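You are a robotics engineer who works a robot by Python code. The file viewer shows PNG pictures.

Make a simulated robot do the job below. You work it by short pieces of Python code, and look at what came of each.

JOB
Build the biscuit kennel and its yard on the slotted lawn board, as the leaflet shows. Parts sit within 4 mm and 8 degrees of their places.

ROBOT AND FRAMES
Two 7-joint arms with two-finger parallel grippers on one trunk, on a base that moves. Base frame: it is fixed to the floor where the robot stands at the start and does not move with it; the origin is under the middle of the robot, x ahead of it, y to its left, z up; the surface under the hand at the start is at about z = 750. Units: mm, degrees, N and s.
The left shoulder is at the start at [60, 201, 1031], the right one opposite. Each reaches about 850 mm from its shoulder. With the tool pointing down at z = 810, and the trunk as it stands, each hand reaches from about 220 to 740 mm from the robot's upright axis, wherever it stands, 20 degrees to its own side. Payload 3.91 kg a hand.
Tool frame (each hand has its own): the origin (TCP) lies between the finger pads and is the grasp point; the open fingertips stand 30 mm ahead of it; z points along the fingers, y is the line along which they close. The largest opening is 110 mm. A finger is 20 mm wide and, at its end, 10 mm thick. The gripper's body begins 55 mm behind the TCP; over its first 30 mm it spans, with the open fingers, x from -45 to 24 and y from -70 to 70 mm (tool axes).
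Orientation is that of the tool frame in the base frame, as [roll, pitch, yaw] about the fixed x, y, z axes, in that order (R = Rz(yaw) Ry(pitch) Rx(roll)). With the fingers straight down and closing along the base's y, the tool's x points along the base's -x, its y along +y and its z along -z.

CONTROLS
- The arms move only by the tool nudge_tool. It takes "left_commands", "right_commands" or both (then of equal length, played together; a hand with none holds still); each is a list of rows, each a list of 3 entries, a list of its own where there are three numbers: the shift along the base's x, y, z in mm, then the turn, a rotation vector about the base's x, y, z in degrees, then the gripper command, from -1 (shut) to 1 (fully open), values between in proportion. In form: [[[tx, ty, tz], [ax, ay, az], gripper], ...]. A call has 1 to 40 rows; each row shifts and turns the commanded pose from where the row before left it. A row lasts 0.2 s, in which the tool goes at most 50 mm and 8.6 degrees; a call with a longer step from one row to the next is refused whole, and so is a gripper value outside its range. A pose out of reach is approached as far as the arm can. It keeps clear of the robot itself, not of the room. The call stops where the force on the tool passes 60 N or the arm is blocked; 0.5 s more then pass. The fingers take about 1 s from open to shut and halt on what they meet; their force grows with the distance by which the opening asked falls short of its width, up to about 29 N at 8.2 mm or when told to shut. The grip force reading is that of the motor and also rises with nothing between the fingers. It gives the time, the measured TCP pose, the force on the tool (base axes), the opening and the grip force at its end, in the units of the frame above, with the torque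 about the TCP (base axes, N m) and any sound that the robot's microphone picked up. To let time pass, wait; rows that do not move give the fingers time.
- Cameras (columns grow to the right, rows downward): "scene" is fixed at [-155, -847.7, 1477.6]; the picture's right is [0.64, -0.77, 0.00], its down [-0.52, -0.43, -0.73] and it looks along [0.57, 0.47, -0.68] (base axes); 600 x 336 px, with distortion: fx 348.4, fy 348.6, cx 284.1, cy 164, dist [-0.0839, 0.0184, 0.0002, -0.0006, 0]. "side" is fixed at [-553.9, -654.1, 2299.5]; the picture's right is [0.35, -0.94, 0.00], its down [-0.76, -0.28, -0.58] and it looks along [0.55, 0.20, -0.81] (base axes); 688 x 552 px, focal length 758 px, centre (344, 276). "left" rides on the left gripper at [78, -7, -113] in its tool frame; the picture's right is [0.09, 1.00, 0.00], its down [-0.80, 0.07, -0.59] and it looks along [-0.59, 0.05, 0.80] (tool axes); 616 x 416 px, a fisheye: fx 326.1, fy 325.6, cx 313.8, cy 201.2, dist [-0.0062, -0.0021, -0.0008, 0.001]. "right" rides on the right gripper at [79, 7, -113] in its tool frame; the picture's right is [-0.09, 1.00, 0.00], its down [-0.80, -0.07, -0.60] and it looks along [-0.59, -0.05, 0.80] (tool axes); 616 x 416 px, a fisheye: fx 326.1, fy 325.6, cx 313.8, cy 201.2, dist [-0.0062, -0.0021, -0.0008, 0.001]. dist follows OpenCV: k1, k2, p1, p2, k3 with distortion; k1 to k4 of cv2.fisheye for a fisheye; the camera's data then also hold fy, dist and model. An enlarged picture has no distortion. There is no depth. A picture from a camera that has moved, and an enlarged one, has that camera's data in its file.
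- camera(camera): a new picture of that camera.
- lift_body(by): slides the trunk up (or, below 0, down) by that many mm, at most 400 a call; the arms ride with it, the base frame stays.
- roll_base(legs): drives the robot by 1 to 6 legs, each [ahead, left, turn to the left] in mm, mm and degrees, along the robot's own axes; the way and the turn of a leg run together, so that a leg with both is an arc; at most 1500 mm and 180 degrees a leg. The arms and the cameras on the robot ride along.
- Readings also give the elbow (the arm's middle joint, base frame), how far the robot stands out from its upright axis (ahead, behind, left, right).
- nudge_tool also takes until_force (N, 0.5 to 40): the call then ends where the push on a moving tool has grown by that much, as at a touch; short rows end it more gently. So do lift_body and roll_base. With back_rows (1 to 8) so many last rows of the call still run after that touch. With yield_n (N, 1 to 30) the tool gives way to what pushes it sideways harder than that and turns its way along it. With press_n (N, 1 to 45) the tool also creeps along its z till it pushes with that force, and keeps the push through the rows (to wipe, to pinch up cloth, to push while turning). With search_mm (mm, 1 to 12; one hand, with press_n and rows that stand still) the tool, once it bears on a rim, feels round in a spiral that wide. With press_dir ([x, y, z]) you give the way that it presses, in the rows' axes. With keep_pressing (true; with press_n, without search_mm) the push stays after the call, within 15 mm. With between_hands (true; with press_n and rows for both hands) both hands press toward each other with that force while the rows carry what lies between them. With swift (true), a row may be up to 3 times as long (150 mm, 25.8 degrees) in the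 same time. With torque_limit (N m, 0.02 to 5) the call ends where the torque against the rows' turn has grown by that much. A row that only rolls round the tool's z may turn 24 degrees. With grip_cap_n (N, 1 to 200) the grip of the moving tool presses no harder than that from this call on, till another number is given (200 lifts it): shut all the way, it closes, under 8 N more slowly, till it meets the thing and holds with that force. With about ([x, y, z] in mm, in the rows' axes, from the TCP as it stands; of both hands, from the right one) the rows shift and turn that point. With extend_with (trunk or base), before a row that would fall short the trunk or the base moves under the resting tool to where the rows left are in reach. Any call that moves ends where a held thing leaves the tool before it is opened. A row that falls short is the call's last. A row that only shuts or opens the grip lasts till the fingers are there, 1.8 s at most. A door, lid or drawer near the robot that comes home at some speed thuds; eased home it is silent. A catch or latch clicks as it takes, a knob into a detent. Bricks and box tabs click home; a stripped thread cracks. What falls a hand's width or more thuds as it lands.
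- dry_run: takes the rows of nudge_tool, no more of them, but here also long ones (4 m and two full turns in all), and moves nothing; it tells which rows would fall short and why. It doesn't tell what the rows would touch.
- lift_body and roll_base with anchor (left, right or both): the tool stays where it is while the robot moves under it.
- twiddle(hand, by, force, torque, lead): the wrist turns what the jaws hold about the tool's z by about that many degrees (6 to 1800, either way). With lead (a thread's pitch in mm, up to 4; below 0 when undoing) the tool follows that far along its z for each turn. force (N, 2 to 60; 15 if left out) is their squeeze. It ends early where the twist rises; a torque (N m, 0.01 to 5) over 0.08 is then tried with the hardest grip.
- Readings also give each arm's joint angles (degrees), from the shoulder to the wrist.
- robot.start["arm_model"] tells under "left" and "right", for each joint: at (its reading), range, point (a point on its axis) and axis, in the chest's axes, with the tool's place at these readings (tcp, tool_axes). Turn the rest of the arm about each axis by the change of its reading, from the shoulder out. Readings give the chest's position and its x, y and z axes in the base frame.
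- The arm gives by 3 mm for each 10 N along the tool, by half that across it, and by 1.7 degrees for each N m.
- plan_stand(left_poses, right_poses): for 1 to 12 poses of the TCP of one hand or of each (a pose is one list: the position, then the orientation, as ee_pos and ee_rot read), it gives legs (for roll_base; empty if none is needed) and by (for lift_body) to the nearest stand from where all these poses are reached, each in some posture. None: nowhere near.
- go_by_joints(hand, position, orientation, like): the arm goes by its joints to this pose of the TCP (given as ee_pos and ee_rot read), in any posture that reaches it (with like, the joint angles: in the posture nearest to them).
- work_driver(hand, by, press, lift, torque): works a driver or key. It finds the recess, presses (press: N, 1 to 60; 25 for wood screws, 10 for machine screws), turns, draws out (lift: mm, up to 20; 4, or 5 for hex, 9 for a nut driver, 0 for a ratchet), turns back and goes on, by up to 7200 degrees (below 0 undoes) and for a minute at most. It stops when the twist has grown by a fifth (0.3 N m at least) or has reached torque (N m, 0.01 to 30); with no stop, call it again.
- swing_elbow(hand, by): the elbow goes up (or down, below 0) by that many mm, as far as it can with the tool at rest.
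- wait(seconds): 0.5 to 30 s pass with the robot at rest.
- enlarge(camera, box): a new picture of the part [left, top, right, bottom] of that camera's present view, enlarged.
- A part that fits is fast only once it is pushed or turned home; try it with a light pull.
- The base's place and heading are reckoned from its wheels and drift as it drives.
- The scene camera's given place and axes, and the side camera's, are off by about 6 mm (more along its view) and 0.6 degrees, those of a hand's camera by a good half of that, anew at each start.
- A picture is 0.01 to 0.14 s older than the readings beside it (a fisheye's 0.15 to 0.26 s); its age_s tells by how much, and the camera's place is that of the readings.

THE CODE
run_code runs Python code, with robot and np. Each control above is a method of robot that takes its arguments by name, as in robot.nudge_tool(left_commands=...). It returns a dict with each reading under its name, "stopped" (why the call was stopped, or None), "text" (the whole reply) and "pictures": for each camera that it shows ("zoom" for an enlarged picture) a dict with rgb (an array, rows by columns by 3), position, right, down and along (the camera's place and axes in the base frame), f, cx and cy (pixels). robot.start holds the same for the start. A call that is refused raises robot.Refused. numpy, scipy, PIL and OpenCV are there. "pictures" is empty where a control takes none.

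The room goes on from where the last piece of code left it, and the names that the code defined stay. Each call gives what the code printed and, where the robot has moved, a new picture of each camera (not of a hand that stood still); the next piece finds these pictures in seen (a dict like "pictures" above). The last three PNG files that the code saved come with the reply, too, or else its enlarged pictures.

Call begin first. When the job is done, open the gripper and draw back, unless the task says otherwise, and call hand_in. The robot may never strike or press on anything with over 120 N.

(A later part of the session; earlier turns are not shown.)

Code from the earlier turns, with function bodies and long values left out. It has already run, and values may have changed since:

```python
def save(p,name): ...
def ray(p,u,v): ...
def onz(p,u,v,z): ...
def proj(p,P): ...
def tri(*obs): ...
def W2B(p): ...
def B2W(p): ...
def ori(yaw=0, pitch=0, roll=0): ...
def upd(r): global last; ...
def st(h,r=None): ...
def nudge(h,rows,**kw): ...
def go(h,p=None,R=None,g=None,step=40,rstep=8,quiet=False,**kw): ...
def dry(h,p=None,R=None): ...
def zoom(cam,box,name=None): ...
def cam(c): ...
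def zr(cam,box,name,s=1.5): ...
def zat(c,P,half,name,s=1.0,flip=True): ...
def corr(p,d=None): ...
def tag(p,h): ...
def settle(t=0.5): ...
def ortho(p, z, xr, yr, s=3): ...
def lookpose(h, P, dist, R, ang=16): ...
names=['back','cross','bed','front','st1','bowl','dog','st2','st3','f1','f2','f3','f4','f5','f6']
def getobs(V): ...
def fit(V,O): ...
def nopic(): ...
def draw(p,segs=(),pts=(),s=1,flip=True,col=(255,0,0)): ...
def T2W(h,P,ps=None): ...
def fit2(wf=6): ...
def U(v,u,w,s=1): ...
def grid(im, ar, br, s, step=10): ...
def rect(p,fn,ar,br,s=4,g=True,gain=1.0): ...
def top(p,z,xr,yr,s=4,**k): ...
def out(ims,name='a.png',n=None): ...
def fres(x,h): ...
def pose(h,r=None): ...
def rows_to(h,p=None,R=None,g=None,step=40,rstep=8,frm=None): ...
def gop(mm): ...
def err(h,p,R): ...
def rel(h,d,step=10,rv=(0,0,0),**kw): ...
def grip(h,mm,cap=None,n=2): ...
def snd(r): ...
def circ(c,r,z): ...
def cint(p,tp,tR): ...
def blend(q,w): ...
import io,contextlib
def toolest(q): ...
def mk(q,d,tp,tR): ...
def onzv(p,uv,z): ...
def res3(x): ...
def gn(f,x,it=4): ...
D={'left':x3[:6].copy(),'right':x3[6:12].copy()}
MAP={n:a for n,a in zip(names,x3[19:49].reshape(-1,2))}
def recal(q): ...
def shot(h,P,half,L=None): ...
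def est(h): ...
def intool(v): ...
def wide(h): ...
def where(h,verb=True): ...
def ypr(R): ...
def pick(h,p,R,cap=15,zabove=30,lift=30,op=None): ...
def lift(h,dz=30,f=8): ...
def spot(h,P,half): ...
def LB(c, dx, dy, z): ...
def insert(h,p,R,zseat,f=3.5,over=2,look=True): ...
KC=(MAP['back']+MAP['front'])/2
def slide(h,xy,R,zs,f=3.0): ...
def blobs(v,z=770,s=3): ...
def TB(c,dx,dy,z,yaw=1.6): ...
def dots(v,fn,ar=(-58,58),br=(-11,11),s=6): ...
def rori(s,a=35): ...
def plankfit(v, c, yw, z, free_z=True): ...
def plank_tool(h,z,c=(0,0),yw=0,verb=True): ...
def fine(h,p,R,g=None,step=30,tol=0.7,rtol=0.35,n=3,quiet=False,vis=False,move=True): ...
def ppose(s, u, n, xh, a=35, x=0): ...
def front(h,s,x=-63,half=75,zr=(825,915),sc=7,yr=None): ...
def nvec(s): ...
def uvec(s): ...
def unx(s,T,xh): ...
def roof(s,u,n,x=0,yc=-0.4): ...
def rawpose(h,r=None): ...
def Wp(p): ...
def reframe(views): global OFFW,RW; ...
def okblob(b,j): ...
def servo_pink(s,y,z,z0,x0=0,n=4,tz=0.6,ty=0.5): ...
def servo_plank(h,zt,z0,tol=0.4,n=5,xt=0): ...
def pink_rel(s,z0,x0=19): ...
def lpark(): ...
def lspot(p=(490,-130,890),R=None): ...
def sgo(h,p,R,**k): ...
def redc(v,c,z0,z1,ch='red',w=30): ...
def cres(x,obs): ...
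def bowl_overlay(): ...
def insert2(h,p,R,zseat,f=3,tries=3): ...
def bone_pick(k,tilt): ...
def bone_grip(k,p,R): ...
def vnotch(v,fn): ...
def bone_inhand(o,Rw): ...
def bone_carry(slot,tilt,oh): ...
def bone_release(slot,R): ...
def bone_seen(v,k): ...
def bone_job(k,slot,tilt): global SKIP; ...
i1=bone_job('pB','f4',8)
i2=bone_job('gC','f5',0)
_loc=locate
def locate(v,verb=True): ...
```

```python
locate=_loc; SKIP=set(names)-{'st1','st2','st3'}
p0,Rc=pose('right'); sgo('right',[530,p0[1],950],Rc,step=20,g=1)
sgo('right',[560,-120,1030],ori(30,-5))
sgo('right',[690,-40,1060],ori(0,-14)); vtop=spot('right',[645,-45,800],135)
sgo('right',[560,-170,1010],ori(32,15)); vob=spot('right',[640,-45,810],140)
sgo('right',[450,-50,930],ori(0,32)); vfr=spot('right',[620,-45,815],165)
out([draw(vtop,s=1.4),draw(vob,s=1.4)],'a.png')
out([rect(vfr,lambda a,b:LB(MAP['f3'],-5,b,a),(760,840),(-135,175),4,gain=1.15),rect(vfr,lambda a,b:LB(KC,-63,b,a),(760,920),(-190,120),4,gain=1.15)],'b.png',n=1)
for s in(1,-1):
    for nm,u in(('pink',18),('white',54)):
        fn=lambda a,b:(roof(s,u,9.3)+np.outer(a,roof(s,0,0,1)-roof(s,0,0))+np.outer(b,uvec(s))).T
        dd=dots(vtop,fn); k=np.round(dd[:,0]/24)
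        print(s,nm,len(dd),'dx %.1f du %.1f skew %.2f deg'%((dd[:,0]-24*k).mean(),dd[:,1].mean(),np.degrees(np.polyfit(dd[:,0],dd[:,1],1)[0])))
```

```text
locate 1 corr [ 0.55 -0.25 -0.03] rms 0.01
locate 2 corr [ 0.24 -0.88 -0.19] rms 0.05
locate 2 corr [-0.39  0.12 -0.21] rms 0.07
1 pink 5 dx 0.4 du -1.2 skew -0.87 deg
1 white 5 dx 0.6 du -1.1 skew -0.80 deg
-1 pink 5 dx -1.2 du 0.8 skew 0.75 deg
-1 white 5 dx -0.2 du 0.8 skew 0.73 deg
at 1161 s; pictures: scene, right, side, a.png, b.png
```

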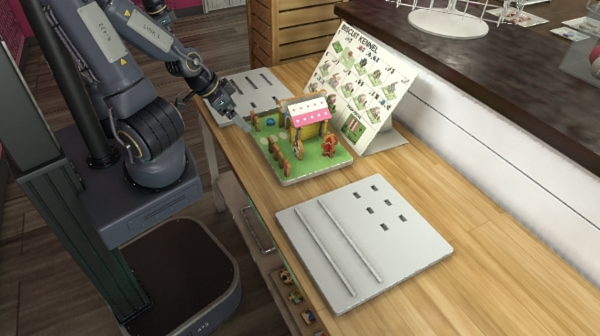

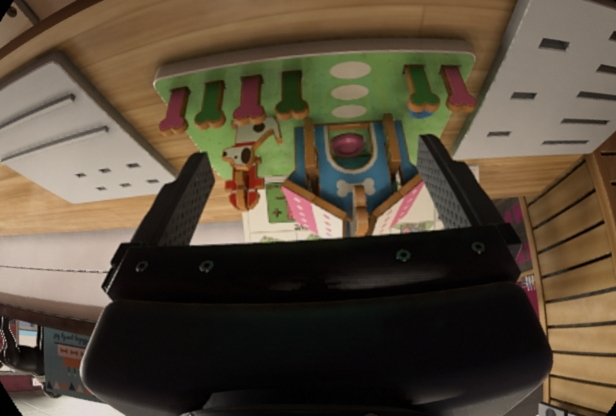

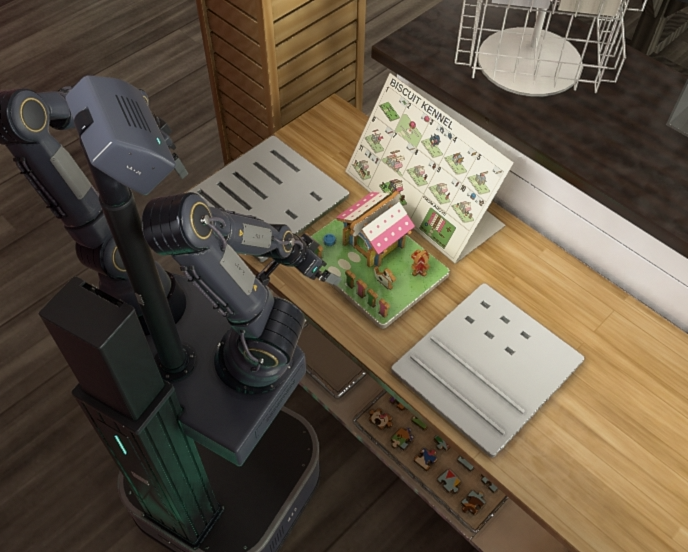

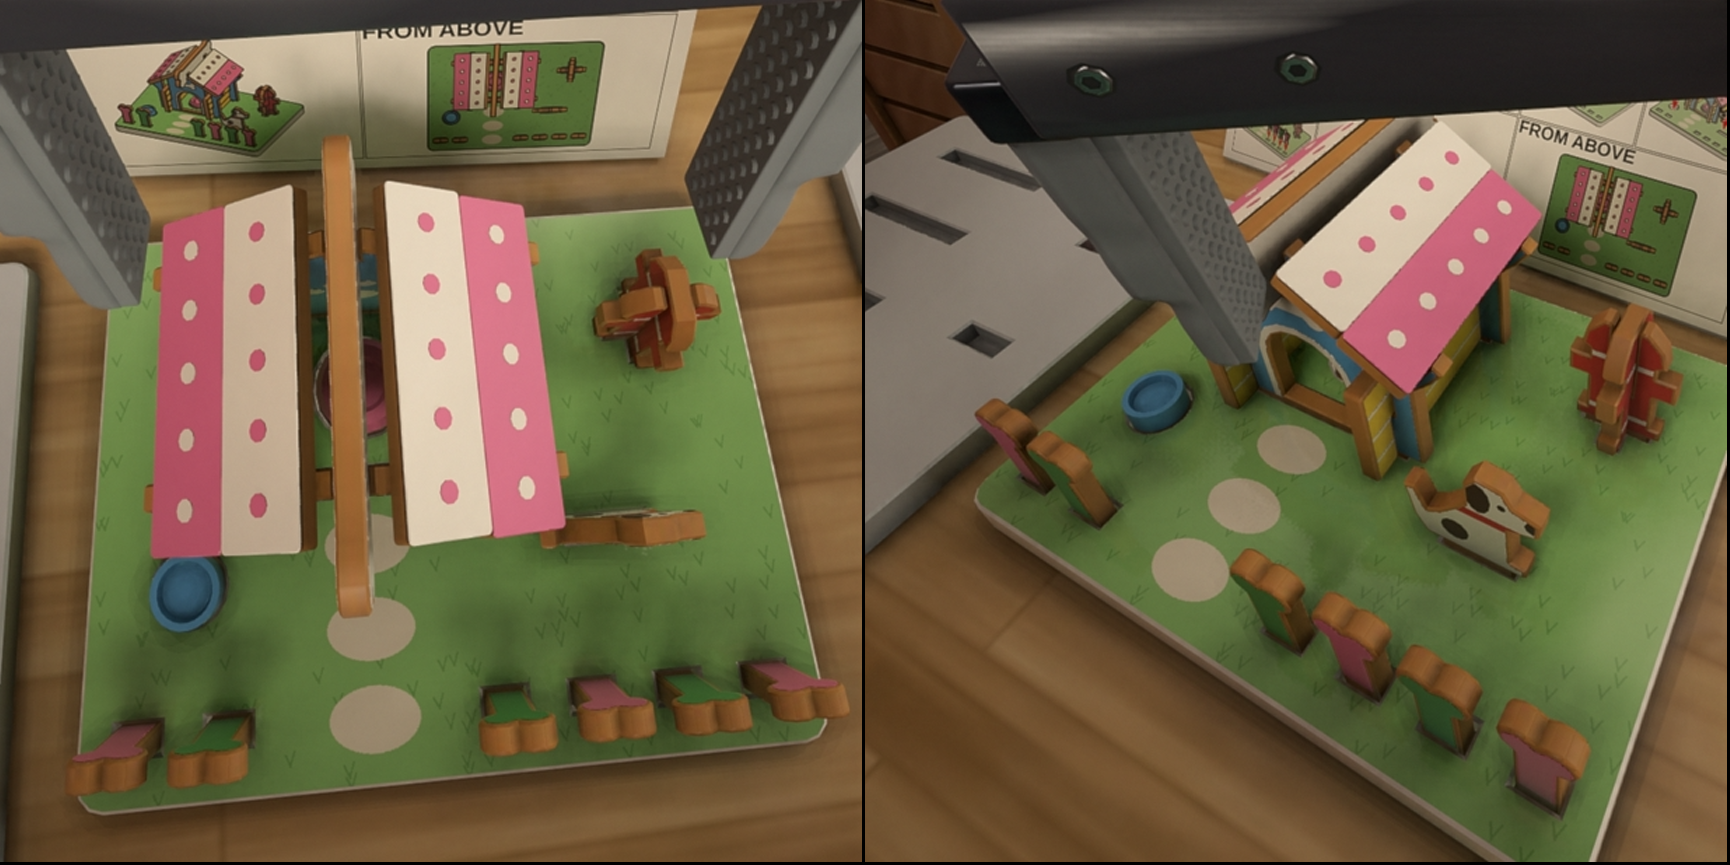

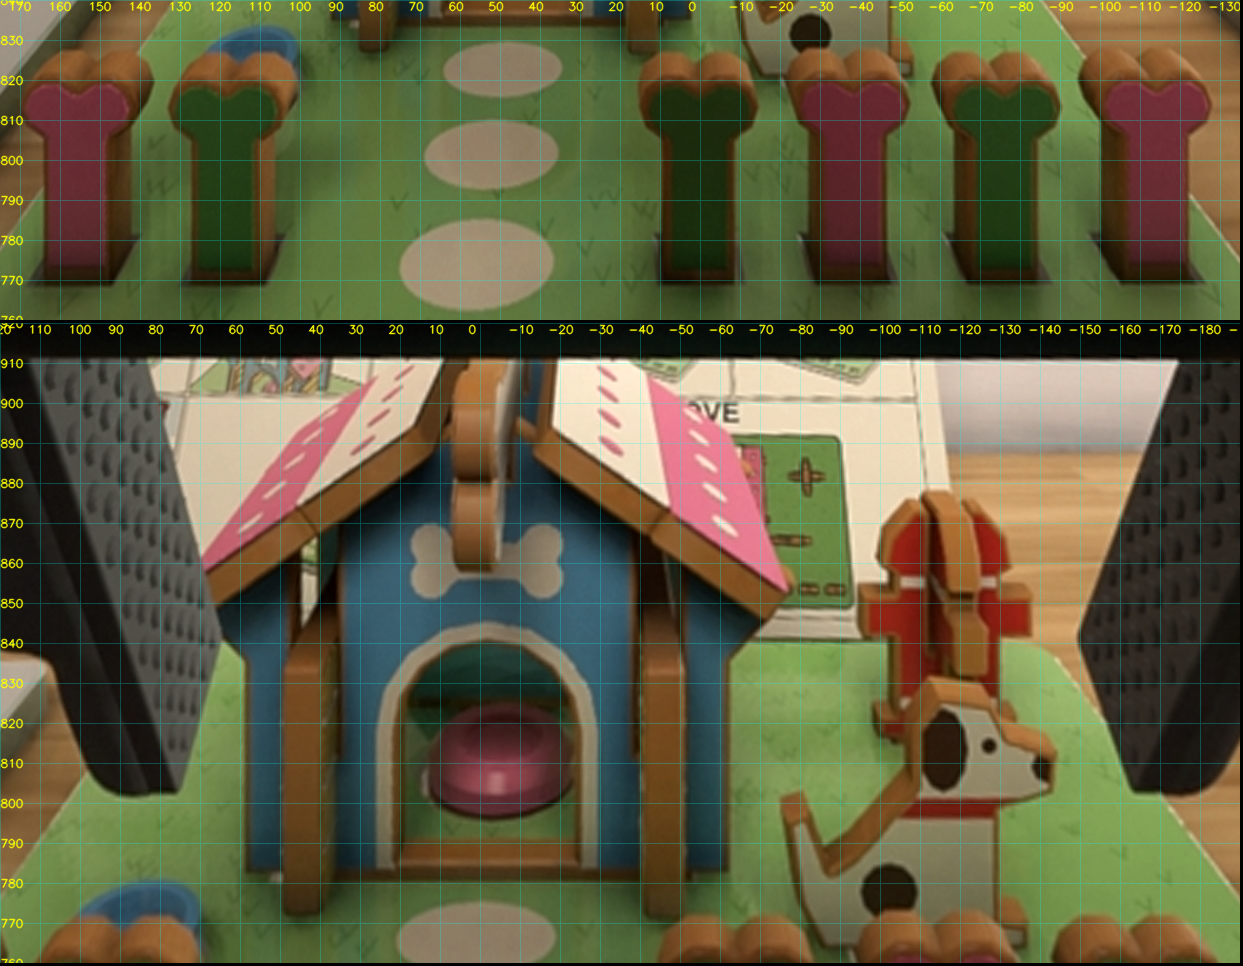

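```python
sgo('right',[460,-150,1000],ori(0,20),g=1); sgo('right',[480,-380,1050],ori(0,0))
upd(robot.wait(seconds=3)); st('left'); st('right')
z=zoom('side',[290,170,460,335],'a.png')
```

```text
left p [376.29 402.93 982.8 ] yaw 0.1 pitch 15.0 roll 0.1 F [-0.31  0.4   0.6 ] T [ 4. -0. -1.] open 110.0 gf 0.0 stop None
right p [ 480.54 -378.09 1047.5 ] yaw 0.1 pitch 0.3 roll -0.1 F [ 0.31  0.04 -0.1 ] T [-1. -2.  0.] open 110.0 gf 0.0 stop None
at 1167 s; pictures: scene, right, side, a.png
```

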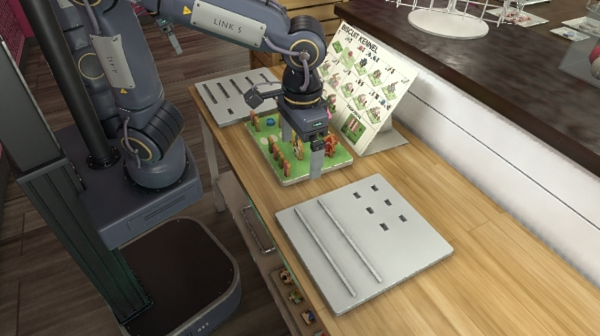

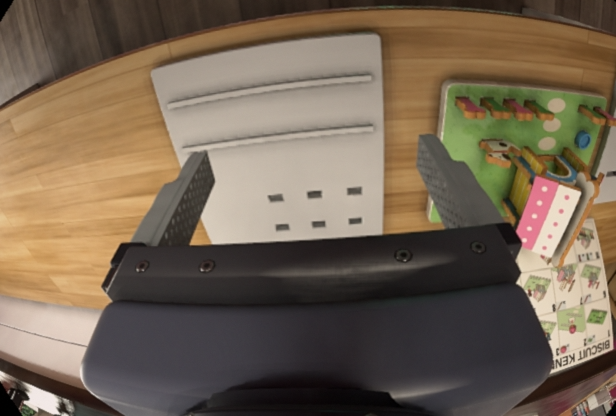

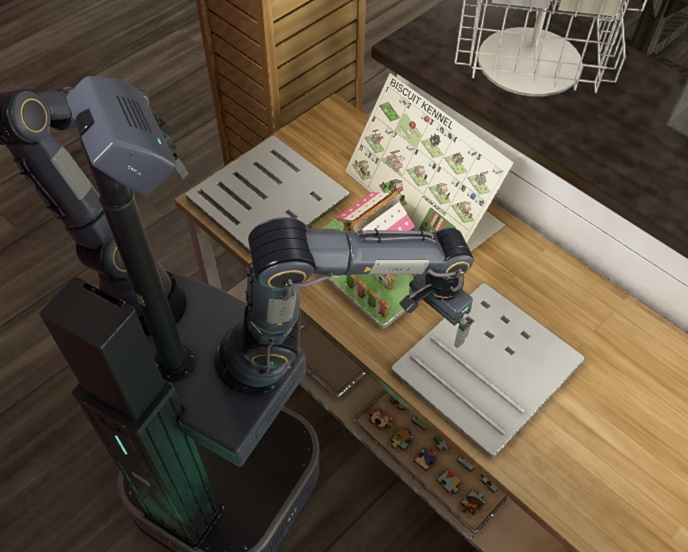

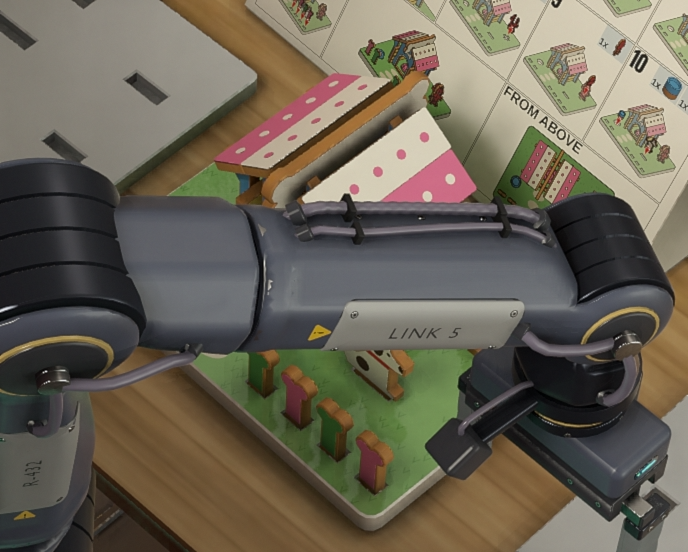

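Request:
hand_in()

```text
Handed in.
```

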